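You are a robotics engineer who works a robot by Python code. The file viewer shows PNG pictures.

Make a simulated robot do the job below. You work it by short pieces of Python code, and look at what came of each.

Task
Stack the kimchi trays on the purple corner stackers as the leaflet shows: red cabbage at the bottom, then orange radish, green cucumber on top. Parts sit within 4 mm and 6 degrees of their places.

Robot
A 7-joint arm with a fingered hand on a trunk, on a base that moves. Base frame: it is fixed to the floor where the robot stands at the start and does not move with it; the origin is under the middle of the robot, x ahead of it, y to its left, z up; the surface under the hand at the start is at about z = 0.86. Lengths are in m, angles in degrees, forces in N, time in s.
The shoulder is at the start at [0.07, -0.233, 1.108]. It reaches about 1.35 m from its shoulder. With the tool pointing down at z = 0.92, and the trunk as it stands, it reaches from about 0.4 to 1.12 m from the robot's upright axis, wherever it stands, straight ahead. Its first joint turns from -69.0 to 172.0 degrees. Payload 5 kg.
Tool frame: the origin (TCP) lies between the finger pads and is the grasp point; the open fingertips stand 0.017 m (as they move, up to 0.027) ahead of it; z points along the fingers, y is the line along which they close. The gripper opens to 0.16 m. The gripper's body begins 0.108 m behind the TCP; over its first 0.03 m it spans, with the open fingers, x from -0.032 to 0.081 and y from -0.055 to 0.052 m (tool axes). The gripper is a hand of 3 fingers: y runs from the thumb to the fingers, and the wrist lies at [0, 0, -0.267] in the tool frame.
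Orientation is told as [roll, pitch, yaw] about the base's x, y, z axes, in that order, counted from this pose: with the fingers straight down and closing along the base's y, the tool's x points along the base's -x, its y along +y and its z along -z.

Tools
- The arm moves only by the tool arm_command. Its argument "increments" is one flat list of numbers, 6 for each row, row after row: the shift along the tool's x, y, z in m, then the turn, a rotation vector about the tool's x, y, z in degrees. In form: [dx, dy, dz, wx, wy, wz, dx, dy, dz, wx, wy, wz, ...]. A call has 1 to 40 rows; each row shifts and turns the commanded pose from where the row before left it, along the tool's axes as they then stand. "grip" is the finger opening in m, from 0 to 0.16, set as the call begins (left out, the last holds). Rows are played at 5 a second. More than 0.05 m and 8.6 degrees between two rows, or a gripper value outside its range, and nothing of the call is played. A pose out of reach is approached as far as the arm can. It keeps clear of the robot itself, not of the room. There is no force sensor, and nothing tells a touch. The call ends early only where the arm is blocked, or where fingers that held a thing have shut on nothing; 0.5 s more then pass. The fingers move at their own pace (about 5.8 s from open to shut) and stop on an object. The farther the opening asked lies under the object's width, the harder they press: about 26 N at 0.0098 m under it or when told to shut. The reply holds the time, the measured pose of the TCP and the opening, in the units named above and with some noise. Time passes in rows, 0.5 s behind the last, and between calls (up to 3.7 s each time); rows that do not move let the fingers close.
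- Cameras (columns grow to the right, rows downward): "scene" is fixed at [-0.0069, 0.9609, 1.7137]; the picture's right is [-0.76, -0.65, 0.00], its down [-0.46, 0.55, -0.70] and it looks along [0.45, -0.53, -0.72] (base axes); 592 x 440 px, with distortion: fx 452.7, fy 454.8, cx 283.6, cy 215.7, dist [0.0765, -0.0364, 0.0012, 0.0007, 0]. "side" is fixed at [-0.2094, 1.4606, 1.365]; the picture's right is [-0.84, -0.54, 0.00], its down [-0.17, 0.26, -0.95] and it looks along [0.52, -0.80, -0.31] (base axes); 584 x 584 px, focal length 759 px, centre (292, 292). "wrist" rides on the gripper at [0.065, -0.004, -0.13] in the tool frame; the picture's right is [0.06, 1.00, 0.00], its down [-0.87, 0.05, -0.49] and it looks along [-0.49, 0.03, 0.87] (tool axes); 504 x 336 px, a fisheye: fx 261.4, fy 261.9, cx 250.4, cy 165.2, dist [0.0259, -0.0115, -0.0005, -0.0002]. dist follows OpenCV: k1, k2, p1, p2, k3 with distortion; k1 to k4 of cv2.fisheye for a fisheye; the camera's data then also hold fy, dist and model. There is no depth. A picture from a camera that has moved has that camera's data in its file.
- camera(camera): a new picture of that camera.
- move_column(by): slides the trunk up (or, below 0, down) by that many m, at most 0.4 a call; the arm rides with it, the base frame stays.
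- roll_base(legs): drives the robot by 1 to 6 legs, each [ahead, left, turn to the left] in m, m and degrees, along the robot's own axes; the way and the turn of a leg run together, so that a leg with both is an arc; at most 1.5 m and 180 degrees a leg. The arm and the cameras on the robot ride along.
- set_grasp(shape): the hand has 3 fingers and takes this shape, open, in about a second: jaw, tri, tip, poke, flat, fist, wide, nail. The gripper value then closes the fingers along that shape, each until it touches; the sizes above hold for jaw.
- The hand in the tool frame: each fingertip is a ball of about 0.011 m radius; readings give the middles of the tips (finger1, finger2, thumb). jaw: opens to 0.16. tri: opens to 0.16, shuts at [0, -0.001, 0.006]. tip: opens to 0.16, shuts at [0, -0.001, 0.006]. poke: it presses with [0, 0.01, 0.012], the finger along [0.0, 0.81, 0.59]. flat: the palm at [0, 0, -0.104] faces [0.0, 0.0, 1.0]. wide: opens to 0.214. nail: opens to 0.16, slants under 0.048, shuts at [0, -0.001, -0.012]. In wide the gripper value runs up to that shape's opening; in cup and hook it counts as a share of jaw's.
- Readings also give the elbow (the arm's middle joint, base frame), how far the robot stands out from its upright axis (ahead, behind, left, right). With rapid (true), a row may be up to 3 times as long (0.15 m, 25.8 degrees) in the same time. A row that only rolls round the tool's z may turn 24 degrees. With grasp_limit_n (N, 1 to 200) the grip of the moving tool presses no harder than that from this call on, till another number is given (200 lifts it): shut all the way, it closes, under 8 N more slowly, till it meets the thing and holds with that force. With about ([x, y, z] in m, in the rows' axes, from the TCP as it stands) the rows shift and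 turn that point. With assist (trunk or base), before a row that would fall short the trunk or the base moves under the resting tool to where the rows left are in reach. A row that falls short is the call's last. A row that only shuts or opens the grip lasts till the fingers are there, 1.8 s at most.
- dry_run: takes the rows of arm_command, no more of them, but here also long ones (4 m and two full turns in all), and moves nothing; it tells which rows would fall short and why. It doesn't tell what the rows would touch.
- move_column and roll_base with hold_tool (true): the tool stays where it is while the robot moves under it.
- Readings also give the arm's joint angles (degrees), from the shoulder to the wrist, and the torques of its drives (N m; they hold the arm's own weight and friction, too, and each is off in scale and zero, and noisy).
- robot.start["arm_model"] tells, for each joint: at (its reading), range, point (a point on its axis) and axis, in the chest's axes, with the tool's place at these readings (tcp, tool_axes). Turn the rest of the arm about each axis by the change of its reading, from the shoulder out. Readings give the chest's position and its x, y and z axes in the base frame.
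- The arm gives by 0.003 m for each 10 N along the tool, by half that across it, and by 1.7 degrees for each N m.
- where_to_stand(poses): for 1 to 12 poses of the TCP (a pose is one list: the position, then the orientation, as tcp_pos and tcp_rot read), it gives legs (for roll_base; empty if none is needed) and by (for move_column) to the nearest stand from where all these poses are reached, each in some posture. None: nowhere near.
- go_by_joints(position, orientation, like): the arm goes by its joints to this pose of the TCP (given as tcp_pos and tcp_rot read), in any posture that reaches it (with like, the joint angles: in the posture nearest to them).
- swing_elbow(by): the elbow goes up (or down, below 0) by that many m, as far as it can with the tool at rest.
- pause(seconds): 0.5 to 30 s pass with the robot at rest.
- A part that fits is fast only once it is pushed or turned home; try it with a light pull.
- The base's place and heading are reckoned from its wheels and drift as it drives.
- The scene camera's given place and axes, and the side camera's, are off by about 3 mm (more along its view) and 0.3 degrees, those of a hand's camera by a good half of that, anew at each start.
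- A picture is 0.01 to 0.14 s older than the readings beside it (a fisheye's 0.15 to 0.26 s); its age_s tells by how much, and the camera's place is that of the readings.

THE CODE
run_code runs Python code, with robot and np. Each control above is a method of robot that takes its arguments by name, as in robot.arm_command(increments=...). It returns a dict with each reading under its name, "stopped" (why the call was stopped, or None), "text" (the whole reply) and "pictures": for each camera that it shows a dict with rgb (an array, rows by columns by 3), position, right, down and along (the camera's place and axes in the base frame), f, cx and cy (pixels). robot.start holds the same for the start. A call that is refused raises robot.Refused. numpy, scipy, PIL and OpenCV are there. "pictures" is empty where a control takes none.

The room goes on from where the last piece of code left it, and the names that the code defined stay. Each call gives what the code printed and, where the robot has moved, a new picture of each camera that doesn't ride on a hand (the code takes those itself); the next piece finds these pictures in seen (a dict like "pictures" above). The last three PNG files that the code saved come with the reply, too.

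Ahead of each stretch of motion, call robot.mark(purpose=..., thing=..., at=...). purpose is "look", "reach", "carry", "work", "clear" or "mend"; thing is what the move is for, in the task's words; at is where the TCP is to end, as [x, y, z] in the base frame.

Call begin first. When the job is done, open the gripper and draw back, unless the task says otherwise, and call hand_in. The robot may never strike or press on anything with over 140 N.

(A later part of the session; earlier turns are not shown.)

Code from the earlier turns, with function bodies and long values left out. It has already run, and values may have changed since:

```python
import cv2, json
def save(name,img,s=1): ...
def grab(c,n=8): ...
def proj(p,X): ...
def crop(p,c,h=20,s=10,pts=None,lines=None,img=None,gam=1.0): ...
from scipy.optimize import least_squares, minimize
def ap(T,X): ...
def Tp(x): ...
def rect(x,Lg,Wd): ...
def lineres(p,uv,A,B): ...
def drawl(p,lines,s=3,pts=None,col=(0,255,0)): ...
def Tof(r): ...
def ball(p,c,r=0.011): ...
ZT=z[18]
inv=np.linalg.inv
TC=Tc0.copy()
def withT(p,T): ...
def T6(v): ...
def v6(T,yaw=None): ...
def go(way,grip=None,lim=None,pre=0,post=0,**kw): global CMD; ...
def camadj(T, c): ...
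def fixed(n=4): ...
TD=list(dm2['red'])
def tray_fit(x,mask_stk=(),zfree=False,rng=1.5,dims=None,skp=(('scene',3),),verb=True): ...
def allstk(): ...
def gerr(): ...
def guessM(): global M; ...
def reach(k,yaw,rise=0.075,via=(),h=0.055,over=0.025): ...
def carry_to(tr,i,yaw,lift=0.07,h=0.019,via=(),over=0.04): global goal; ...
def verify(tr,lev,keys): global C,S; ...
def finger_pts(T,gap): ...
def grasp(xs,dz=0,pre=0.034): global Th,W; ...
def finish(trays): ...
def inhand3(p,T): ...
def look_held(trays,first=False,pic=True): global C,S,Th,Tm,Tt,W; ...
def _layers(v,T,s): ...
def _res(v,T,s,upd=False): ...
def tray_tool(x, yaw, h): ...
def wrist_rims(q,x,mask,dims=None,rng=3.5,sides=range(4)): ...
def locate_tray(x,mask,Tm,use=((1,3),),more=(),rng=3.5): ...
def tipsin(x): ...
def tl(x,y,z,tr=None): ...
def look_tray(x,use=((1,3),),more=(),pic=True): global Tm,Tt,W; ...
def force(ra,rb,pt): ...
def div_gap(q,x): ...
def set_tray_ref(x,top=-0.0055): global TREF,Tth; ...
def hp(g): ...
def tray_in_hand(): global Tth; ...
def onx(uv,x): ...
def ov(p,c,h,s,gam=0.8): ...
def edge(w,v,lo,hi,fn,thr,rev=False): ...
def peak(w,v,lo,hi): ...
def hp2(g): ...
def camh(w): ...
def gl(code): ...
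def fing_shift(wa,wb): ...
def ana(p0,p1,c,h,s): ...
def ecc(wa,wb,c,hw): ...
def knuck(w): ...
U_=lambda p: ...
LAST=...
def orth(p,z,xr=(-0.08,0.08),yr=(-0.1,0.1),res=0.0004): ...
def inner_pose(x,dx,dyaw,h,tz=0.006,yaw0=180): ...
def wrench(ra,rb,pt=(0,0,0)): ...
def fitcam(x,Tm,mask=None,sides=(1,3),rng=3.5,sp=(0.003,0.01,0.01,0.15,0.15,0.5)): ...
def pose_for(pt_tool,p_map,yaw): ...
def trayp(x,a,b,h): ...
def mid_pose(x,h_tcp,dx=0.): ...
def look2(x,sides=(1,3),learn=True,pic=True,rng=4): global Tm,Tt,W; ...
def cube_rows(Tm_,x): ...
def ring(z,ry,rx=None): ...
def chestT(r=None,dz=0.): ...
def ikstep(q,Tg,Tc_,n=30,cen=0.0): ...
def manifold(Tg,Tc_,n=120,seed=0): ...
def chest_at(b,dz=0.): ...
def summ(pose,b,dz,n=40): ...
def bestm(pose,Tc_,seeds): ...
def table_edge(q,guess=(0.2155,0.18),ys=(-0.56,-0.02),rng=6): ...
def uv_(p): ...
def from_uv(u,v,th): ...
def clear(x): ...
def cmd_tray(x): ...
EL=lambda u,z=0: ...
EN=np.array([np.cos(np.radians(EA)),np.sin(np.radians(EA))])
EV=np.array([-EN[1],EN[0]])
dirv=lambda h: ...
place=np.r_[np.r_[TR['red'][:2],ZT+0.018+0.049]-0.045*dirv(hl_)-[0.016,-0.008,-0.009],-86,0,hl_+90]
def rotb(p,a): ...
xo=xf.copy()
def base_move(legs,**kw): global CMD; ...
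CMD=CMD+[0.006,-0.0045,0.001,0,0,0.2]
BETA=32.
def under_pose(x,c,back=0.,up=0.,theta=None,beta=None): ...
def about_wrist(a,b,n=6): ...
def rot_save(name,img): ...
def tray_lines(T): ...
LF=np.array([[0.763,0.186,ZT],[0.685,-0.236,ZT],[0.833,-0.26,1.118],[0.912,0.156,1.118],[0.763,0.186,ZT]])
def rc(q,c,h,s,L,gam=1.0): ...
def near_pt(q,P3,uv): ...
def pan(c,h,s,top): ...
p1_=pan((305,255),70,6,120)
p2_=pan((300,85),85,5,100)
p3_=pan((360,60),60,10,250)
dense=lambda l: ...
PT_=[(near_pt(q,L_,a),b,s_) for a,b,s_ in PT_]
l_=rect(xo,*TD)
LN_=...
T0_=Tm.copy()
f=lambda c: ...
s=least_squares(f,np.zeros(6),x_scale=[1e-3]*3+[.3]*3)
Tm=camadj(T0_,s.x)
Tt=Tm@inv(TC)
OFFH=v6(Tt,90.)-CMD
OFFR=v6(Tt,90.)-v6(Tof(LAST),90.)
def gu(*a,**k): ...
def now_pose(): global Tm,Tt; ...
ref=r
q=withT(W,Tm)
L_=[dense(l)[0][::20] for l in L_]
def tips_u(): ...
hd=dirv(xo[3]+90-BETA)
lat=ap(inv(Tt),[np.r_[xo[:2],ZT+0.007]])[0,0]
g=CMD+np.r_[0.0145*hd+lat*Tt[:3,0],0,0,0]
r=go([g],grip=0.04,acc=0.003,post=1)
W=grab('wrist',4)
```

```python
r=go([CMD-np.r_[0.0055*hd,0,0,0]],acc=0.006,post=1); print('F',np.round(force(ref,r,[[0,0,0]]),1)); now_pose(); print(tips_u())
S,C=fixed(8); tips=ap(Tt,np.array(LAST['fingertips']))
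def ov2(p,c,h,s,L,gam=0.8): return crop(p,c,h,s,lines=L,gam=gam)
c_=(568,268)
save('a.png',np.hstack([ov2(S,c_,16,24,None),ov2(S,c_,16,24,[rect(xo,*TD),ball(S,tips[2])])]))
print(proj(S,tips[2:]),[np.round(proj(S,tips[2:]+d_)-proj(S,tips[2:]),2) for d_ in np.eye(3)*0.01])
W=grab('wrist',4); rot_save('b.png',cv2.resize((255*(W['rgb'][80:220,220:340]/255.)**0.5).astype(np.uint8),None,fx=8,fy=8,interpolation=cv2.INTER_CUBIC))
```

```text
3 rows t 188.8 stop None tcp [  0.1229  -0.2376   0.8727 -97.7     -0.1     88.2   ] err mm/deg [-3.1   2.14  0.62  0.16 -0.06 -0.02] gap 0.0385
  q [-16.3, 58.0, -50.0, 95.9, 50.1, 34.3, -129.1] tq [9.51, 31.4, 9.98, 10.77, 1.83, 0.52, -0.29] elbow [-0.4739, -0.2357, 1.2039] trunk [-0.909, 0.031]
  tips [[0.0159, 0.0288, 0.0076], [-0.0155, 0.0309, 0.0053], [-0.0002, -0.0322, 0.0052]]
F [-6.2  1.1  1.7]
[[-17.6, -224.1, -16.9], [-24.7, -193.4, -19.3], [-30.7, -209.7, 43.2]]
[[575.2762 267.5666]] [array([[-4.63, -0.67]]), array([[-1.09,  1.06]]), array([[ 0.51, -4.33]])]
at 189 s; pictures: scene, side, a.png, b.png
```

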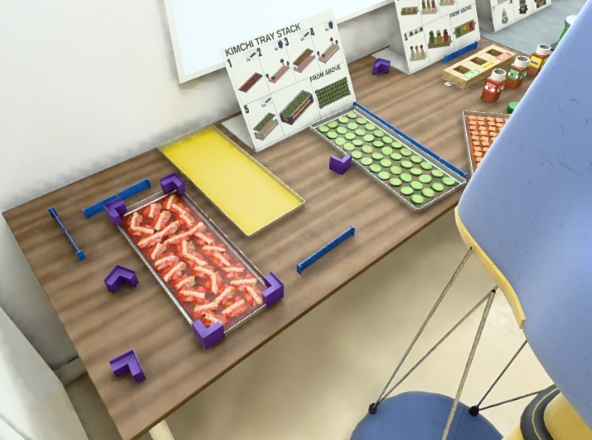

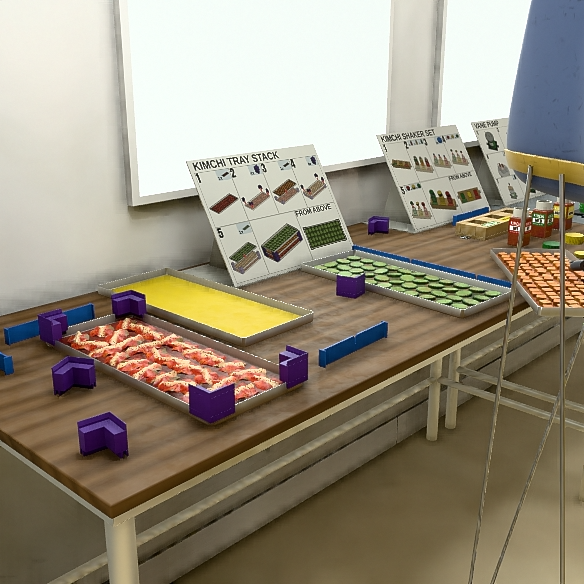

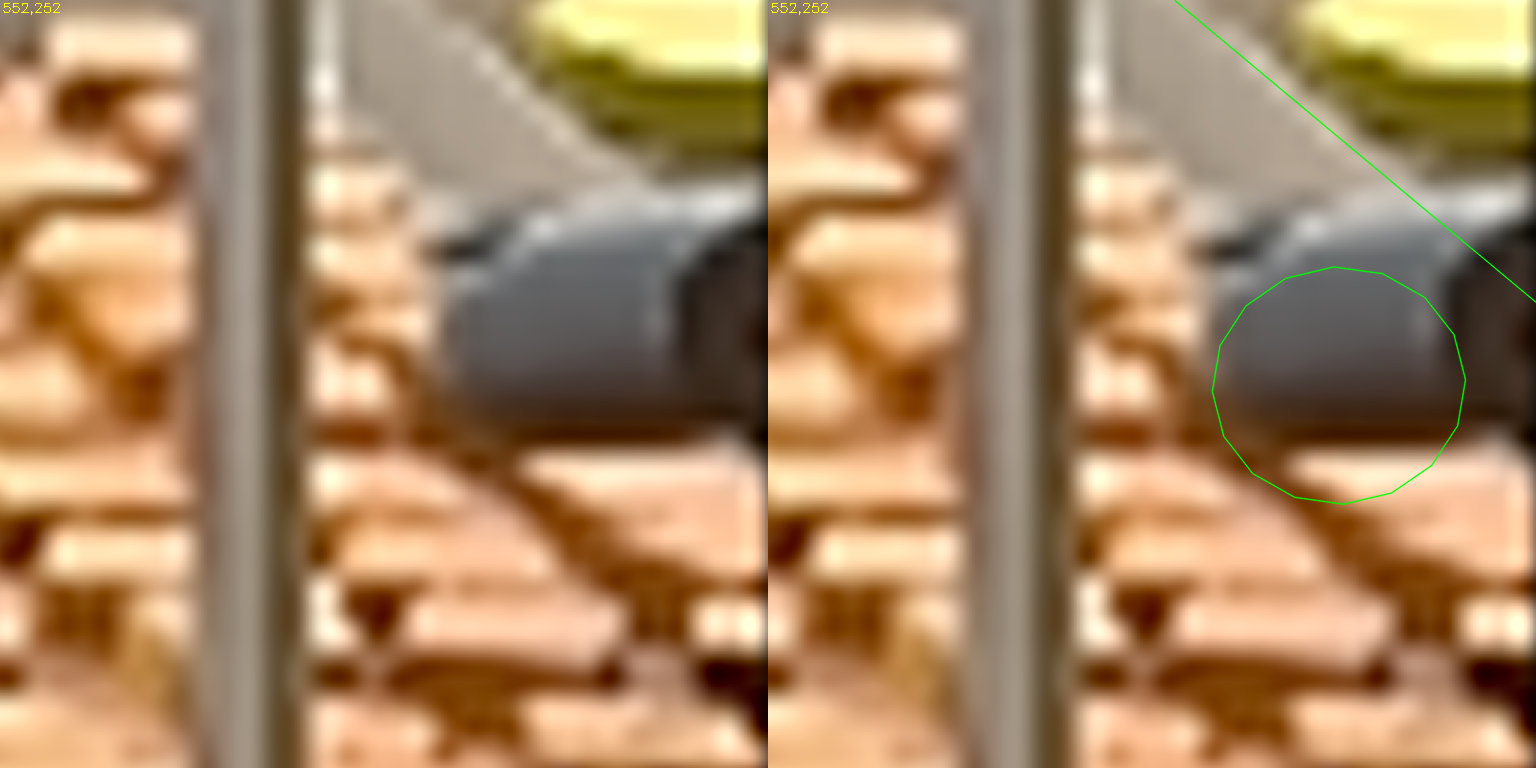

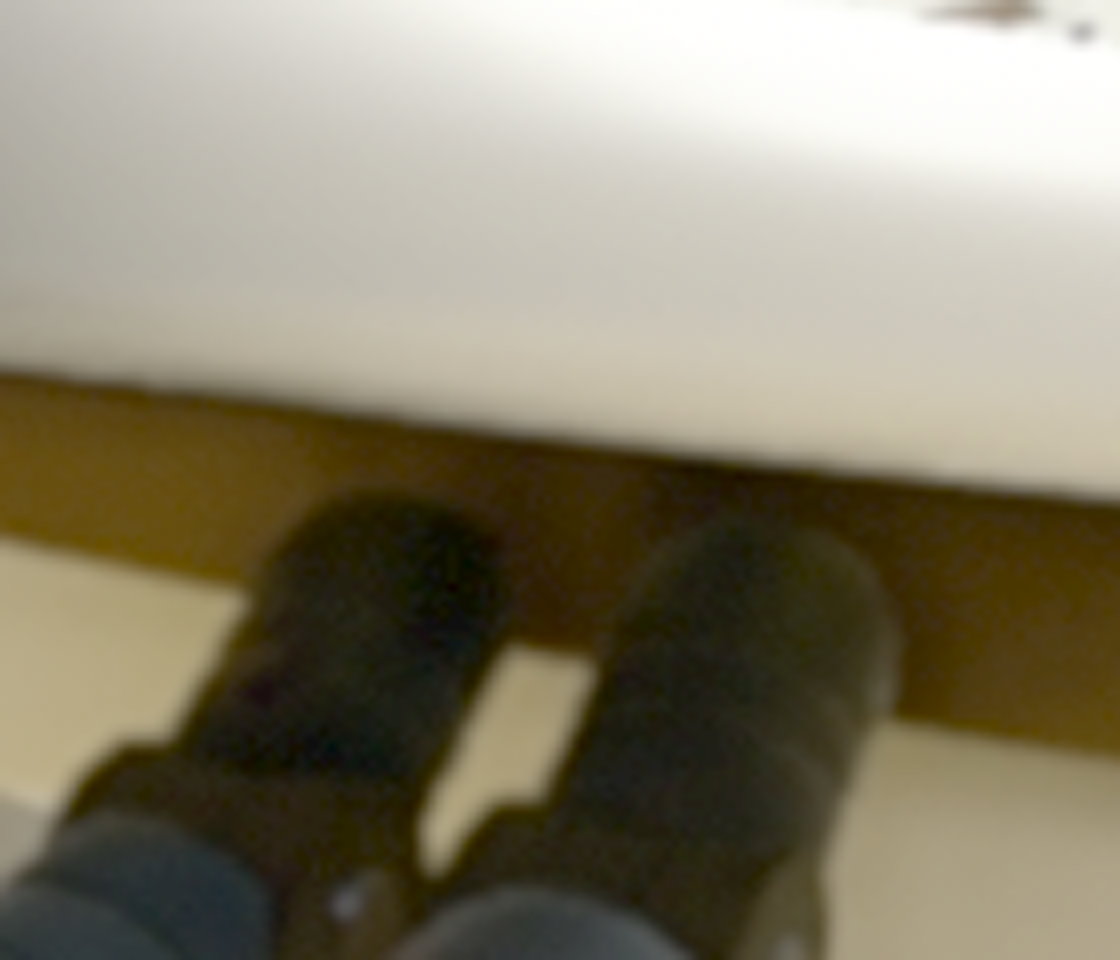

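```python
OFFH=OFFH+[0.005,-0.015,0,0,0,0.5]; OFFR=OFFR+[0.005,-0.015,0,0,0,0.5]
now_pose(); lat=ap(inv(Tt),[np.r_[xo[:2],ZT+0.007]])[0]; print(lat)
g=CMD+np.r_[EV*0.0155-EN*0.002,-0.002,0,0,0]
r=go([CMD+np.r_[EV*0.003-EN*0.002,0,0,0,0],g],acc=0.004,post=1,blend=0.003); print('F',np.round(force(ref,r,[[0,0,0]]),1)); ref=r
now_pose(); print(tips_u(),'CoM in tool',np.round(ap(inv(Tt),[np.r_[xo[:2],ZT+0.007]])*1e3,1))
Wu0=grab('wrist',4); S0,C0=fixed(8)
r=go([CMD+[0,0,1e-5,0,0,0]],grip=0.0,lim=200,post=7); print('F',np.round(force(ref,r,[[0,0,0]]),1),wrench(ref,r))
now_pose(); print(tips_u(),'CoM in tool',np.round(ap(inv(Tt),[np.r_[xo[:2],ZT+0.007]])*1e3,1))
W=grab('wrist',4); Wu1=W; rot_save('a.png',drawl(withT(W,Tm),L_,3)[:,100:1400])
S,C=fixed(8); tips=ap(Tt,np.array(LAST['fingertips']))
save('b.png',np.hstack([ana(S0,S,(538,280),46,9),ov2(S,c_,18,23,[rect(xo,*TD),ball(S,tips[2])])]))
```

```text
[-0.0163  0.0089  0.0391]
5 rows t 190.3 stop None tcp [  0.1247  -0.2228   0.8718 -97.7     -0.1     88.3   ] err mm/deg [-2.19  1.34  1.72  0.16 -0.06  0.08] gap 0.04
  q [-16.4, 57.5, -50.7, 96.8, 49.9, 33.8, -130.7] tq [8.32, 31.37, 10.21, 12.23, 2.61, 1.47, -0.22] elbow [-0.4704, -0.2288, 1.2001] trunk [-0.909, 0.031]
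  tips [[0.0152, 0.0337, 0.0074], [-0.0155, 0.0309, 0.0053], [-0.0002, -0.0322, 0.0052]]
F [-3.  -0.2 -2.1]
[[-10.4, -222.1, -22.6], [-18.1, -192.3, -20.2], [-24.0, -208.7, 42.3]] CoM in tool [[-1.4  7.9 37.6]]
8 rows t 193.4 stop None tcp [  0.1275  -0.2227   0.8707 -97.8     -0.1     88.4   ] err mm/deg [ 0.61  1.44  0.61  0.06 -0.06  0.18] gap 0.0138
  q [-16.2, 57.4, -50.7, 96.7, 49.8, 34.0, -130.6] tq [3.34, 32.13, 7.48, 9.96, 2.03, 1.03, -0.23] elbow [-0.4703, -0.2316, 1.1965] trunk [-0.909, 0.031]
  tips [[0.015, 0.02, 0.0063], [-0.0146, 0.0204, 0.006], [0.0001, -0.0118, 0.004]]
F [ 5.4 -0.2  3.2] (array([ 5.9, -1. ,  1.8]), array([-0.03, -0.44,  0.21]))
[[-10.6, -221.7, -10.3], [-15.9, -192.6, -10.8], [-19.7, -208.1, 20.9]] CoM in tool [[-1.2  6.5 35. ]]
at 193 s; pictures: scene, side, a.png, b.png
```

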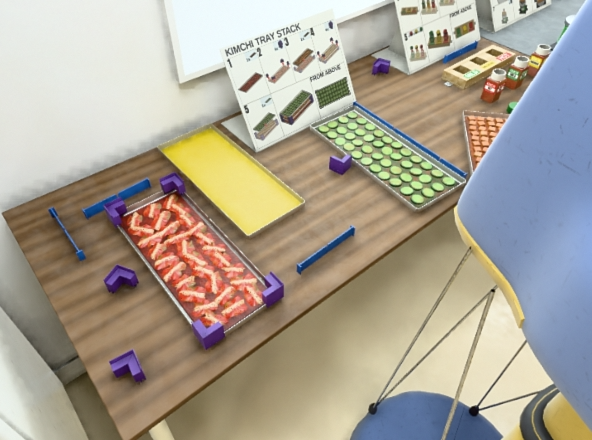

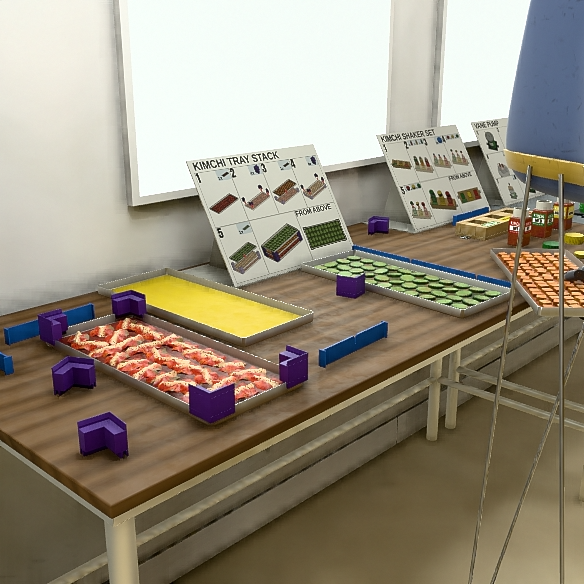

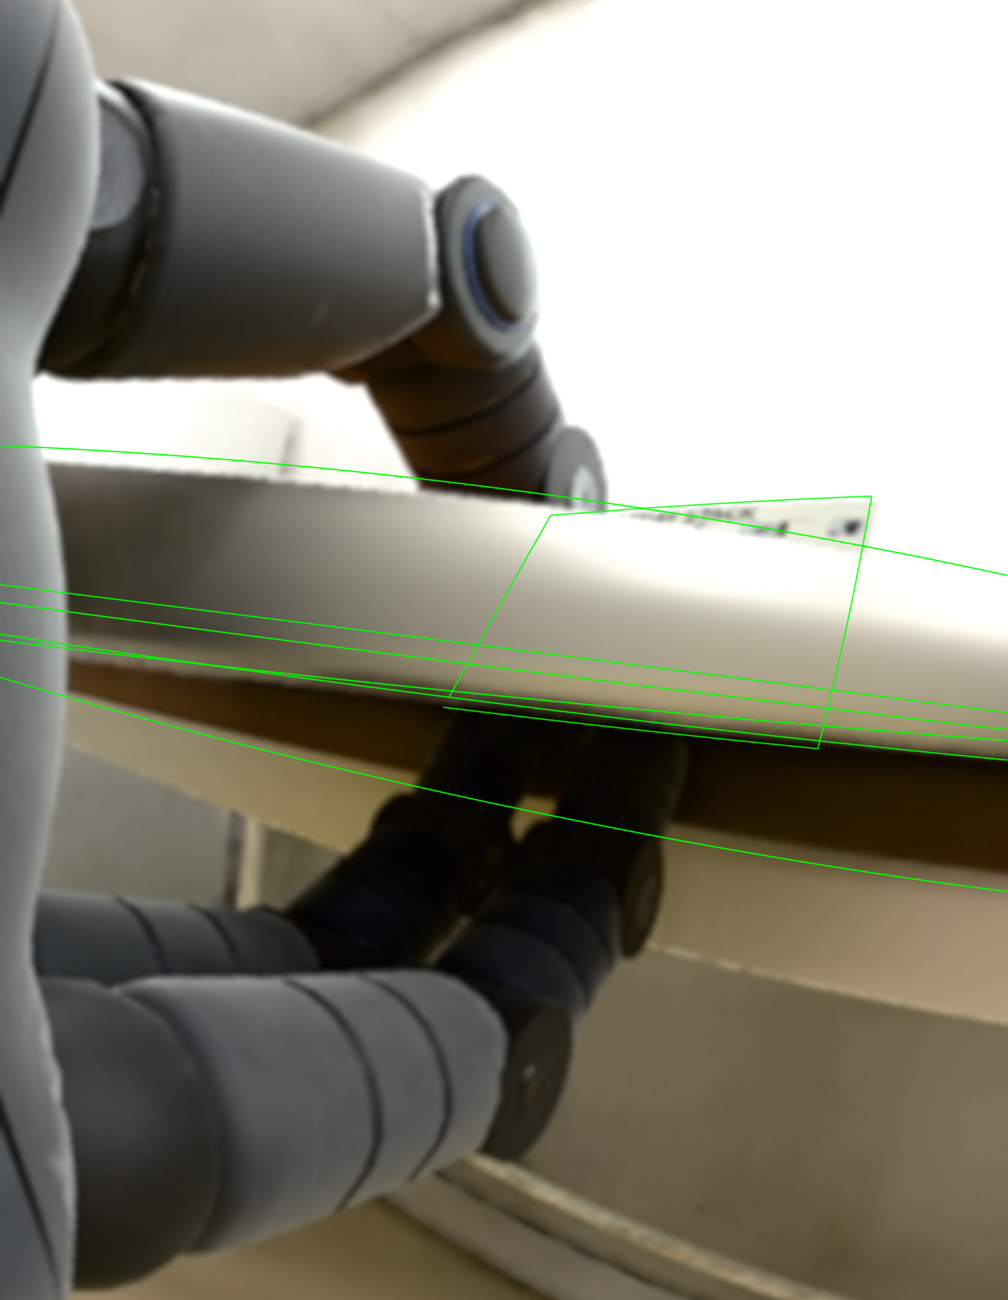

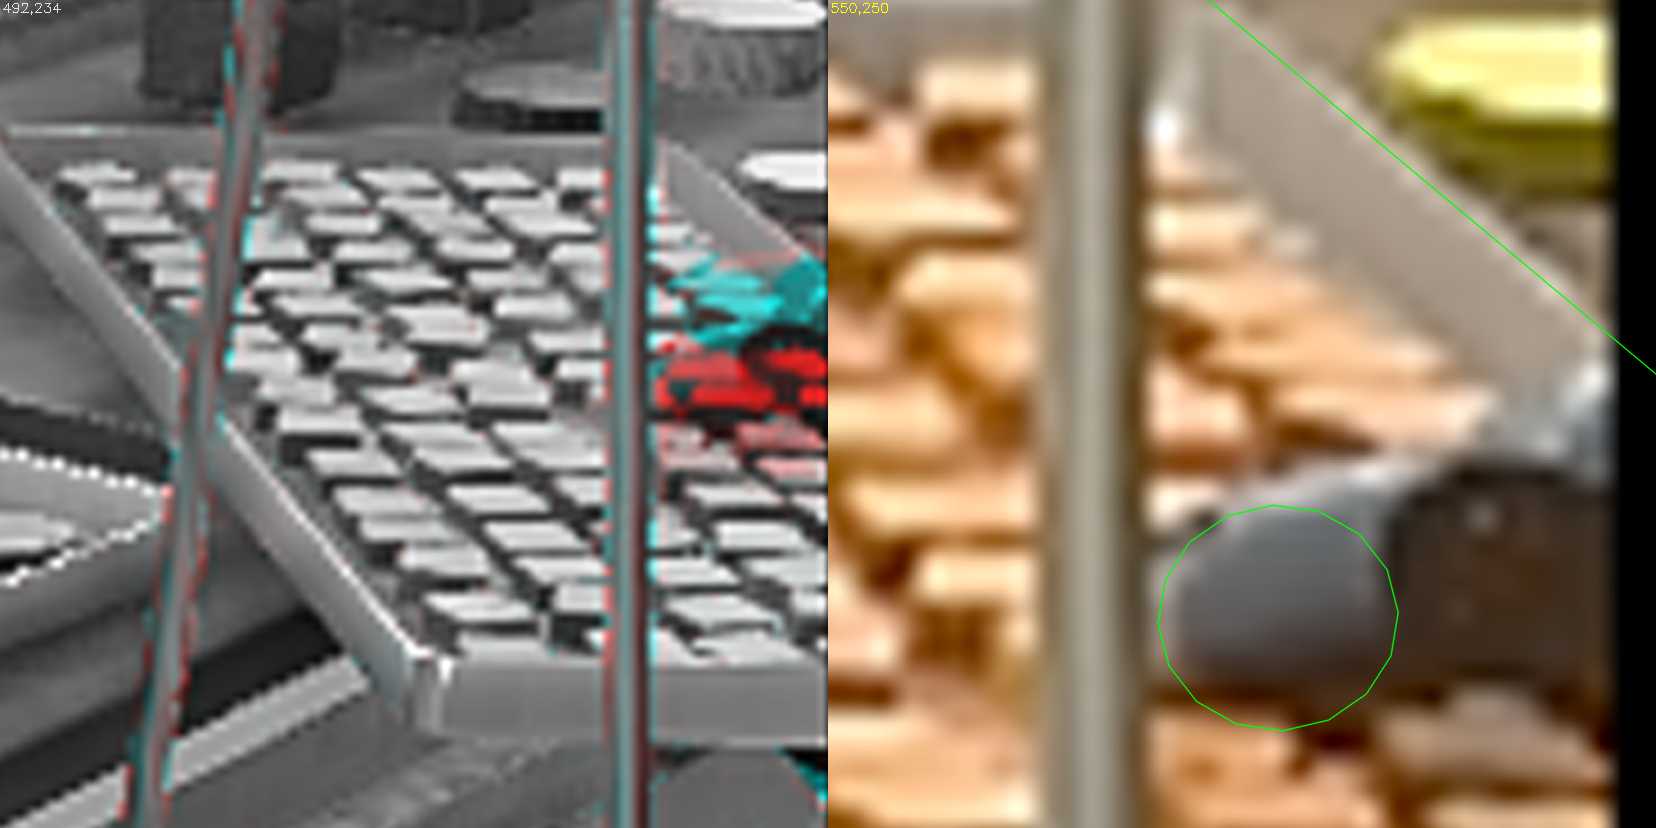

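```python
Tth=inv(Tt)@Tp(xo); ref=r
robot.mark(purpose='carry',thing='orange radish tray',at=place[:3].tolist())
r=go([CMD+np.r_[-EN*0.002,0.018,0,0,0]],acc=0.003,post=2); print('F',np.round(force(ref,r,[[0,0,0.035]]),1),wrench(ref,r,(0,0,0.035)))
now_pose(); W=grab('wrist',4); Wu2=W
a_=cv2.cvtColor(Wu1['rgb'],cv2.COLOR_RGB2GRAY); b_=cv2.cvtColor(W['rgb'],cv2.COLOR_RGB2GRAY)
rot_save('a.png',cv2.resize((255*(np.dstack([a_,b_,b_])[:,40:460]/255.)**0.7).astype(np.uint8),None,fx=2.5,fy=2.5,interpolation=cv2.INTER_CUBIC))
S,C=fixed(8); TL=tray_lines(Tt@Tth)[:1]
save('b.png',np.hstack([ov2(S,(538,280),50,8,TL),ov2(C,(485,145),50,8,TL)]))
```

```text
7 rows t 194.9 stop None tcp [  0.1238  -0.2211   0.8897 -97.6     -0.3     88.5   ] err mm/deg [-1.13  2.67  1.61  0.26 -0.26  0.28] gap 0.0146
  q [-17.1, 59.2, -50.4, 99.4, 50.1, 32.8, -130.9] tq [12.62, 34.1, 14.25, 18.52, 5.88, 3.71, -0.32] elbow [-0.4761, -0.2385, 1.2148] trunk [-0.909, 0.031]
  tips [[0.0148, 0.0217, 0.0065], [-0.0148, 0.0217, 0.0063], [0.0, -0.0109, 0.0047]]
F [ -3.7   0.5 -14.9] (array([ -2.6,  -0.4, -17.7]), array([ 0.04, -1.09,  0.16]))
at 195 s; pictures: scene, side, a.png, b.png
```

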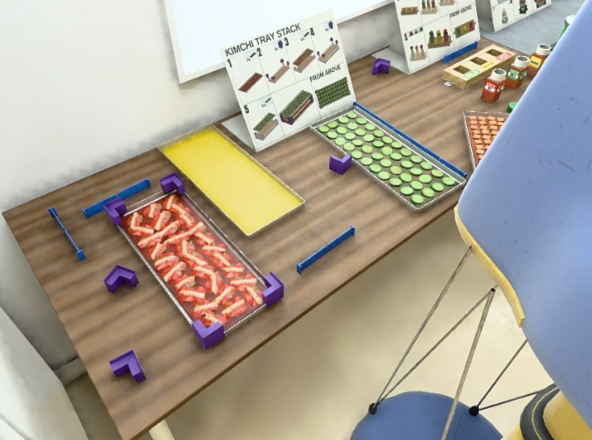

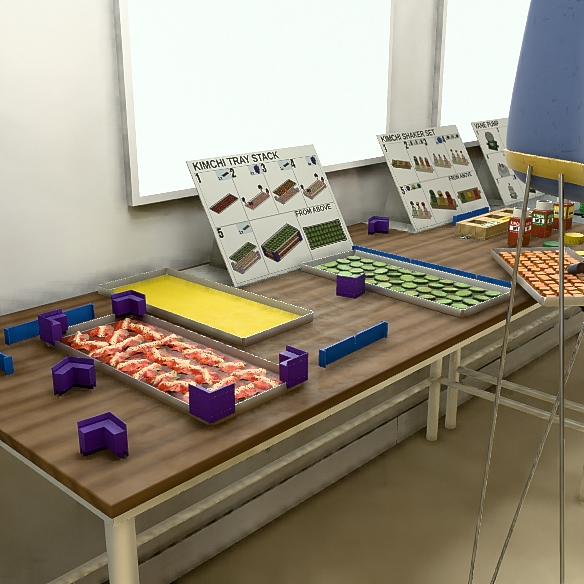

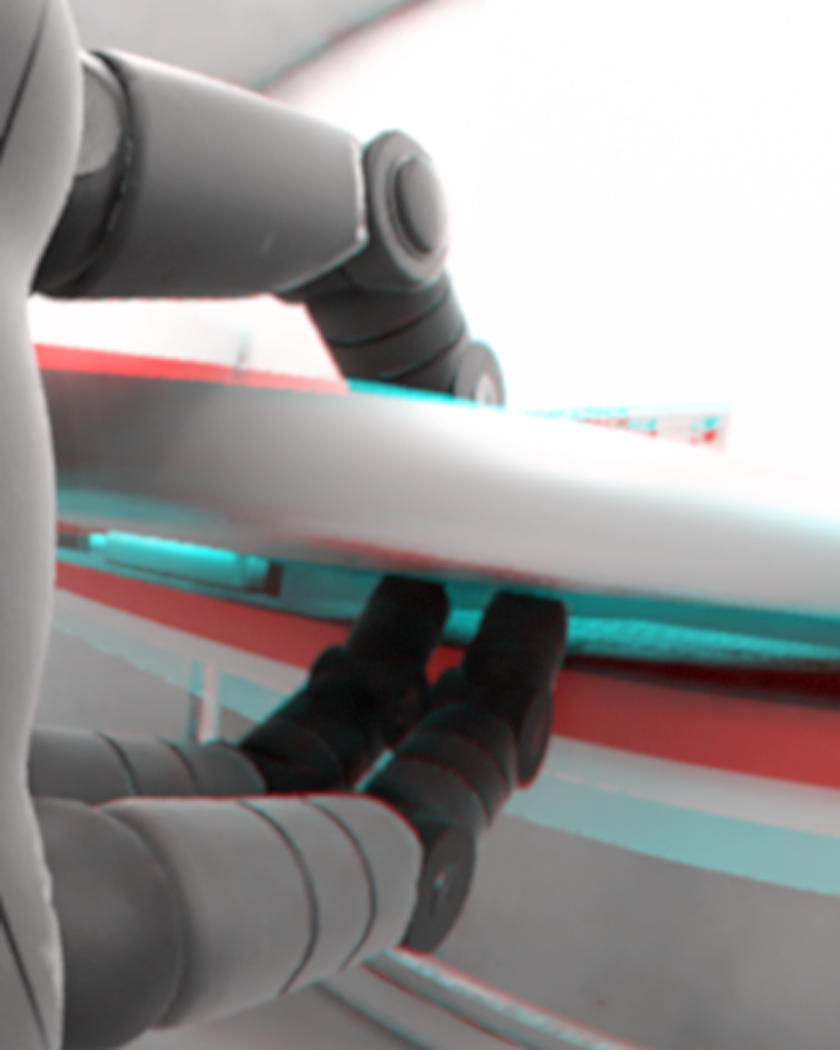

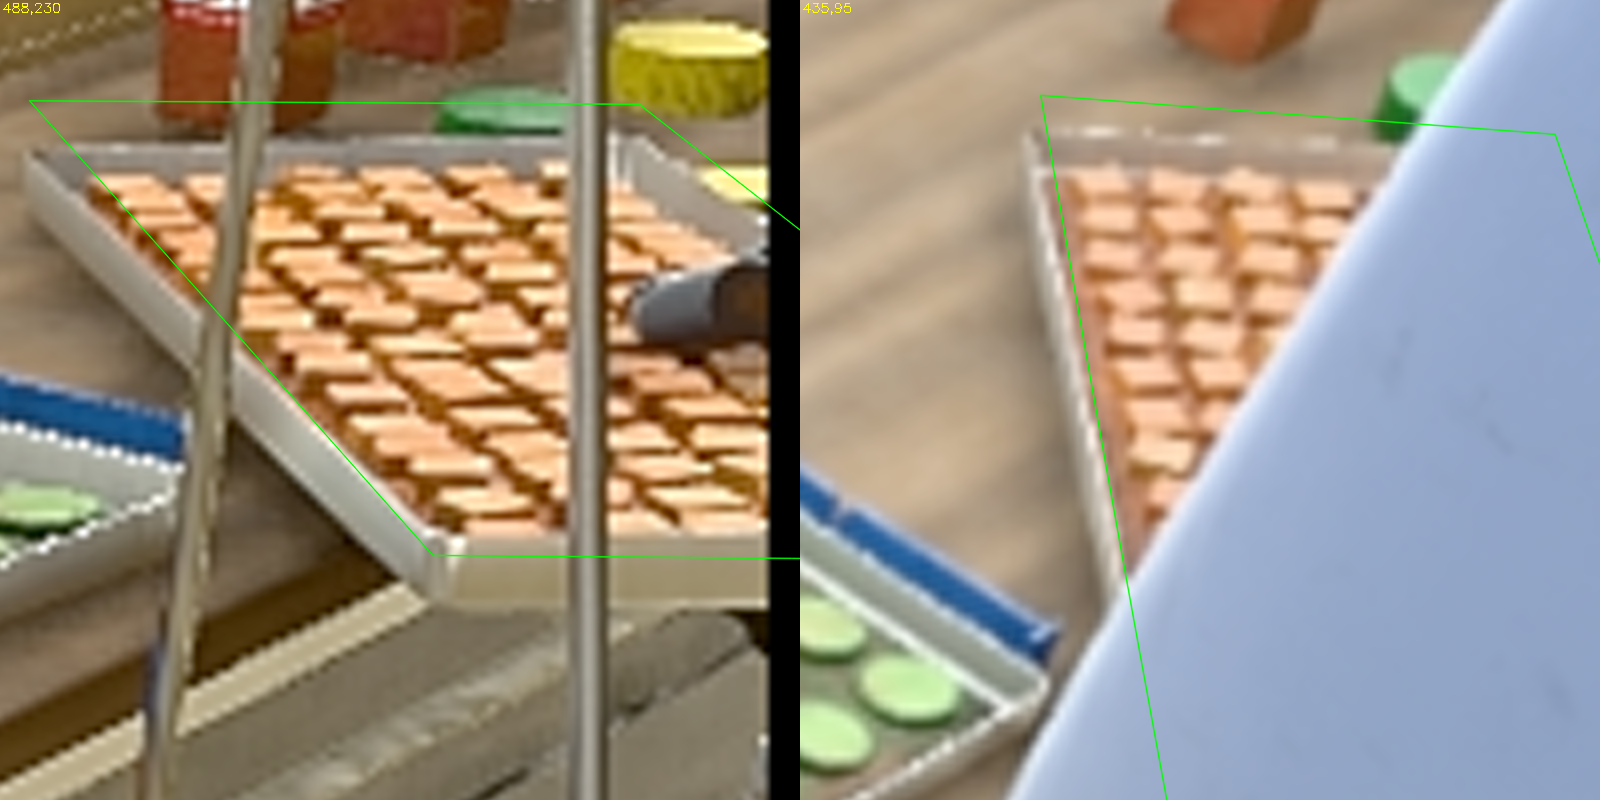

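```python
import inspect
S,C=fixed(4); W=grab('wrist',3)
now_pose()
save('a.png',cv2.resize(S['rgb'].astype(np.uint8),None,fx=1.6,fy=1.6,interpolation=cv2.INTER_CUBIC))
save('b.png',cv2.resize(C['rgb'].astype(np.uint8),None,fx=1.8,fy=1.8,interpolation=cv2.INTER_CUBIC))
rot_save('c.png',cv2.resize(W['rgb'].astype(np.uint8),None,fx=2,fy=2,interpolation=cv2.INTER_CUBIC))
print(LAST['text'])
```

```text
clock: 194.9
tcp_pos: [0.1238, -0.2211, 0.8897]
tcp_rot: [-97.6, -0.3, 88.5]
finger_gap: 0.0146
shape: jaw
fingertips: [[0.0148, 0.0217, 0.0065], [-0.0148, 0.0217, 0.0063], [0.0, -0.0109, 0.0047]]
joint angles: [-17.1, 59.2, -50.4, 99.4, 50.1, 32.8, -130.9]
joint torques: [12.62, 34.1, 14.25, 18.52, 5.88, 3.71, -0.32]
elbow: [-0.4761, -0.2385, 1.2148]
joints allow a turn about the tool's z of: [340.0, -40.0]
trunk travel left (down, up): [-0.909, 0.031]
robot x, y, heading: [-0.1111, 0.3591, -31.9]
stands out: [0.536, 0.28, 0.28, 0.806]
chest position: [-0.112, 0.3481, 1.5188]
chest axes: [[0.8501, -0.5267, -0.0018], [0.5267, 0.8501, 0.006], [-0.0017, -0.006, 1.0]]
at 195 s; pictures: a.png, b.png, c.png
```

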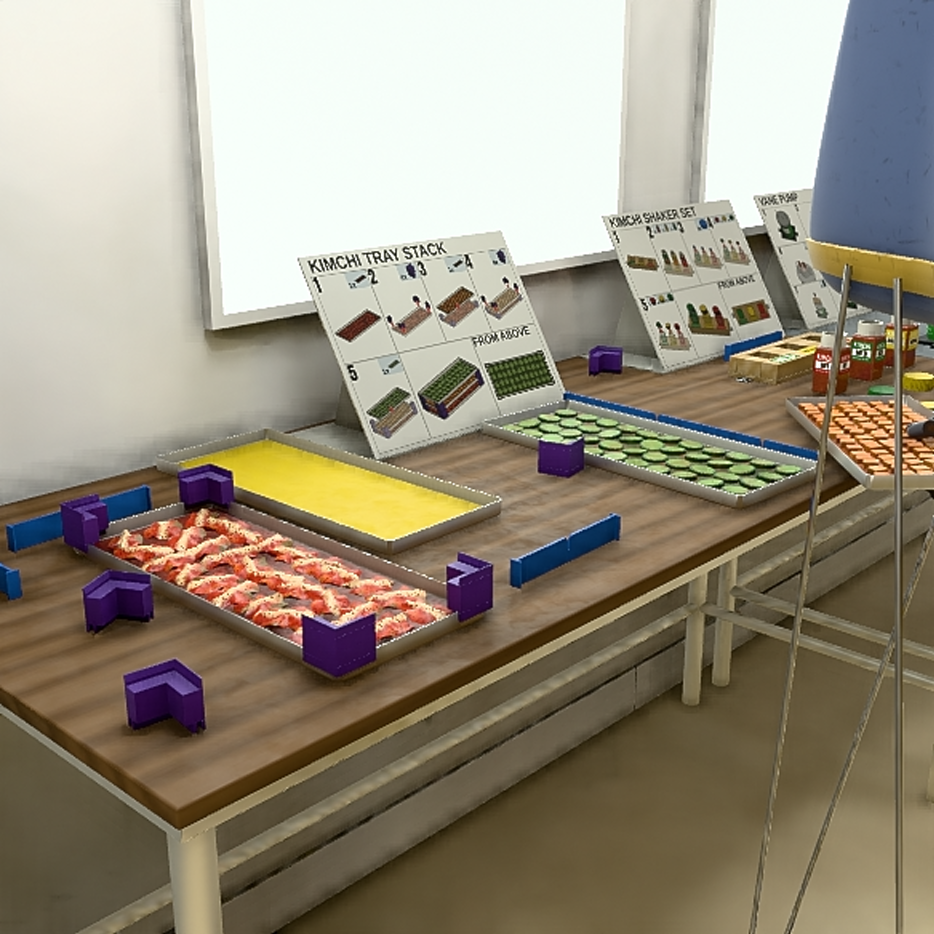

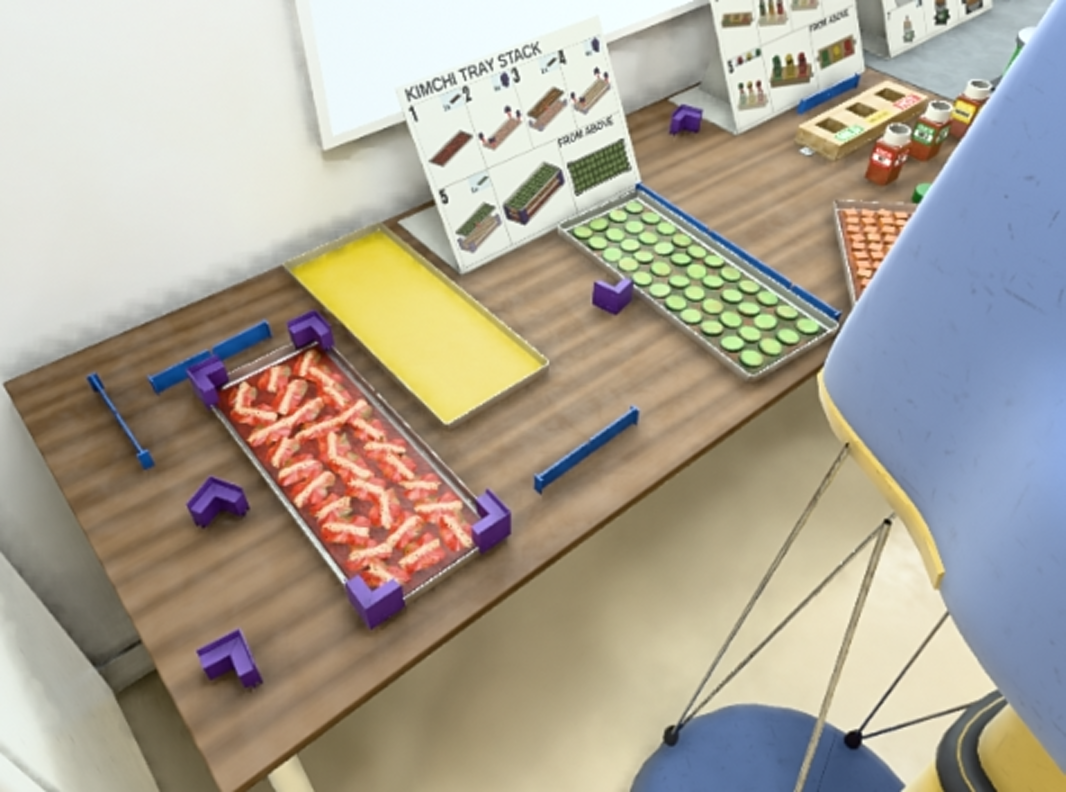

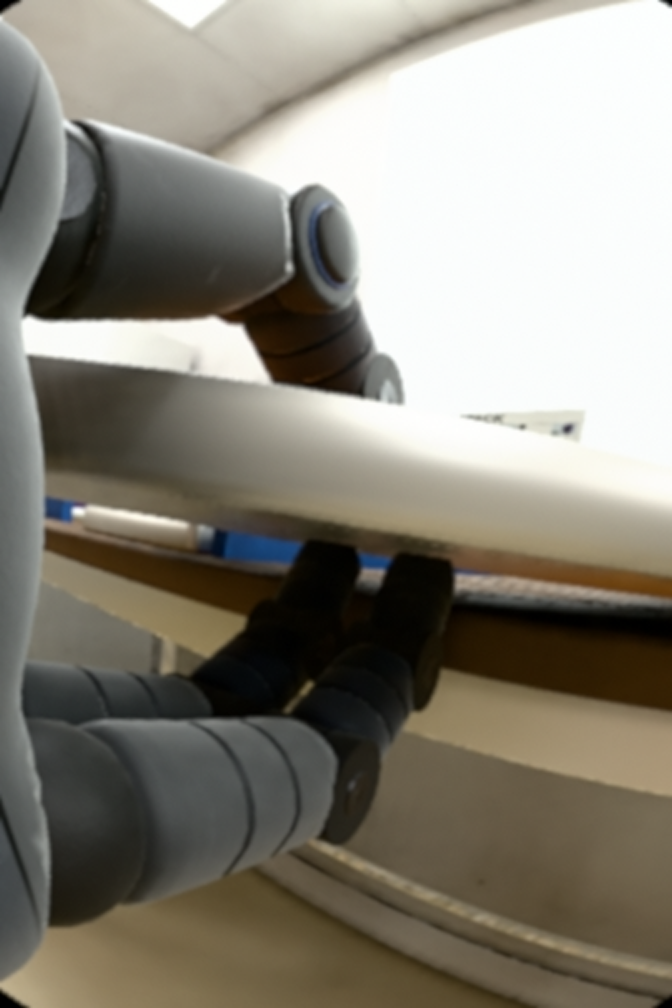

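```python
REF_A=LAST
g=CMD+np.array([0,0,0.016,-3.0,0,0])
robot.mark(purpose='carry',thing='orange radish tray',at=[0.569,0.556,0.925])
r=go([g],acc=0.002,vmax=0.005,wmax=1.0,post=4)
S,C=fixed(4); W=grab('wrist',3); now_pose()
print(wrench(REF_A,r))
To=Tt@Tth
c1=proj(S,[To[:3,3]])[0]
save('a.png',np.hstack([crop(S,(535,275),50,8,lines=tray_lines(To),gam=0.8),crop(S,(535,275),50,8,gam=0.8)]))
save('b.png',np.hstack([crop(C,(480,135),40,10,lines=tray_lines(To),gam=0.8),crop(C,(480,135),40,10,gam=0.8)]))
rot_save('c.png',cv2.resize(W['rgb'].astype(np.uint8),None,fx=2,fy=2,interpolation=cv2.INTER_CUBIC))
```

```text
10 rows t 197.0 stop None tcp [   0.1238   -0.221     0.9049 -100.9       0.       88.5   ] err mm/deg [-1.13  2.77  0.81 -0.04  0.04  0.28] gap 0.0137
  q [-17.4, 58.5, -49.6, 99.2, 52.1, 35.2, -130.0] tq [12.36, 33.66, 14.76, 18.76, 6.21, 3.8, -0.5] elbow [-0.4748, -0.2356, 1.2087] trunk [-0.909, 0.031]
  tips [[0.015, 0.0224, 0.0046], [-0.0149, 0.0204, 0.0047], [-0.0008, -0.0121, 0.0048]]
(array([-0.1, -0.3, -0.1]), array([0.14, 0.27, 0.25]))
at 197 s; pictures: scene, side, a.png, b.png, c.png
```

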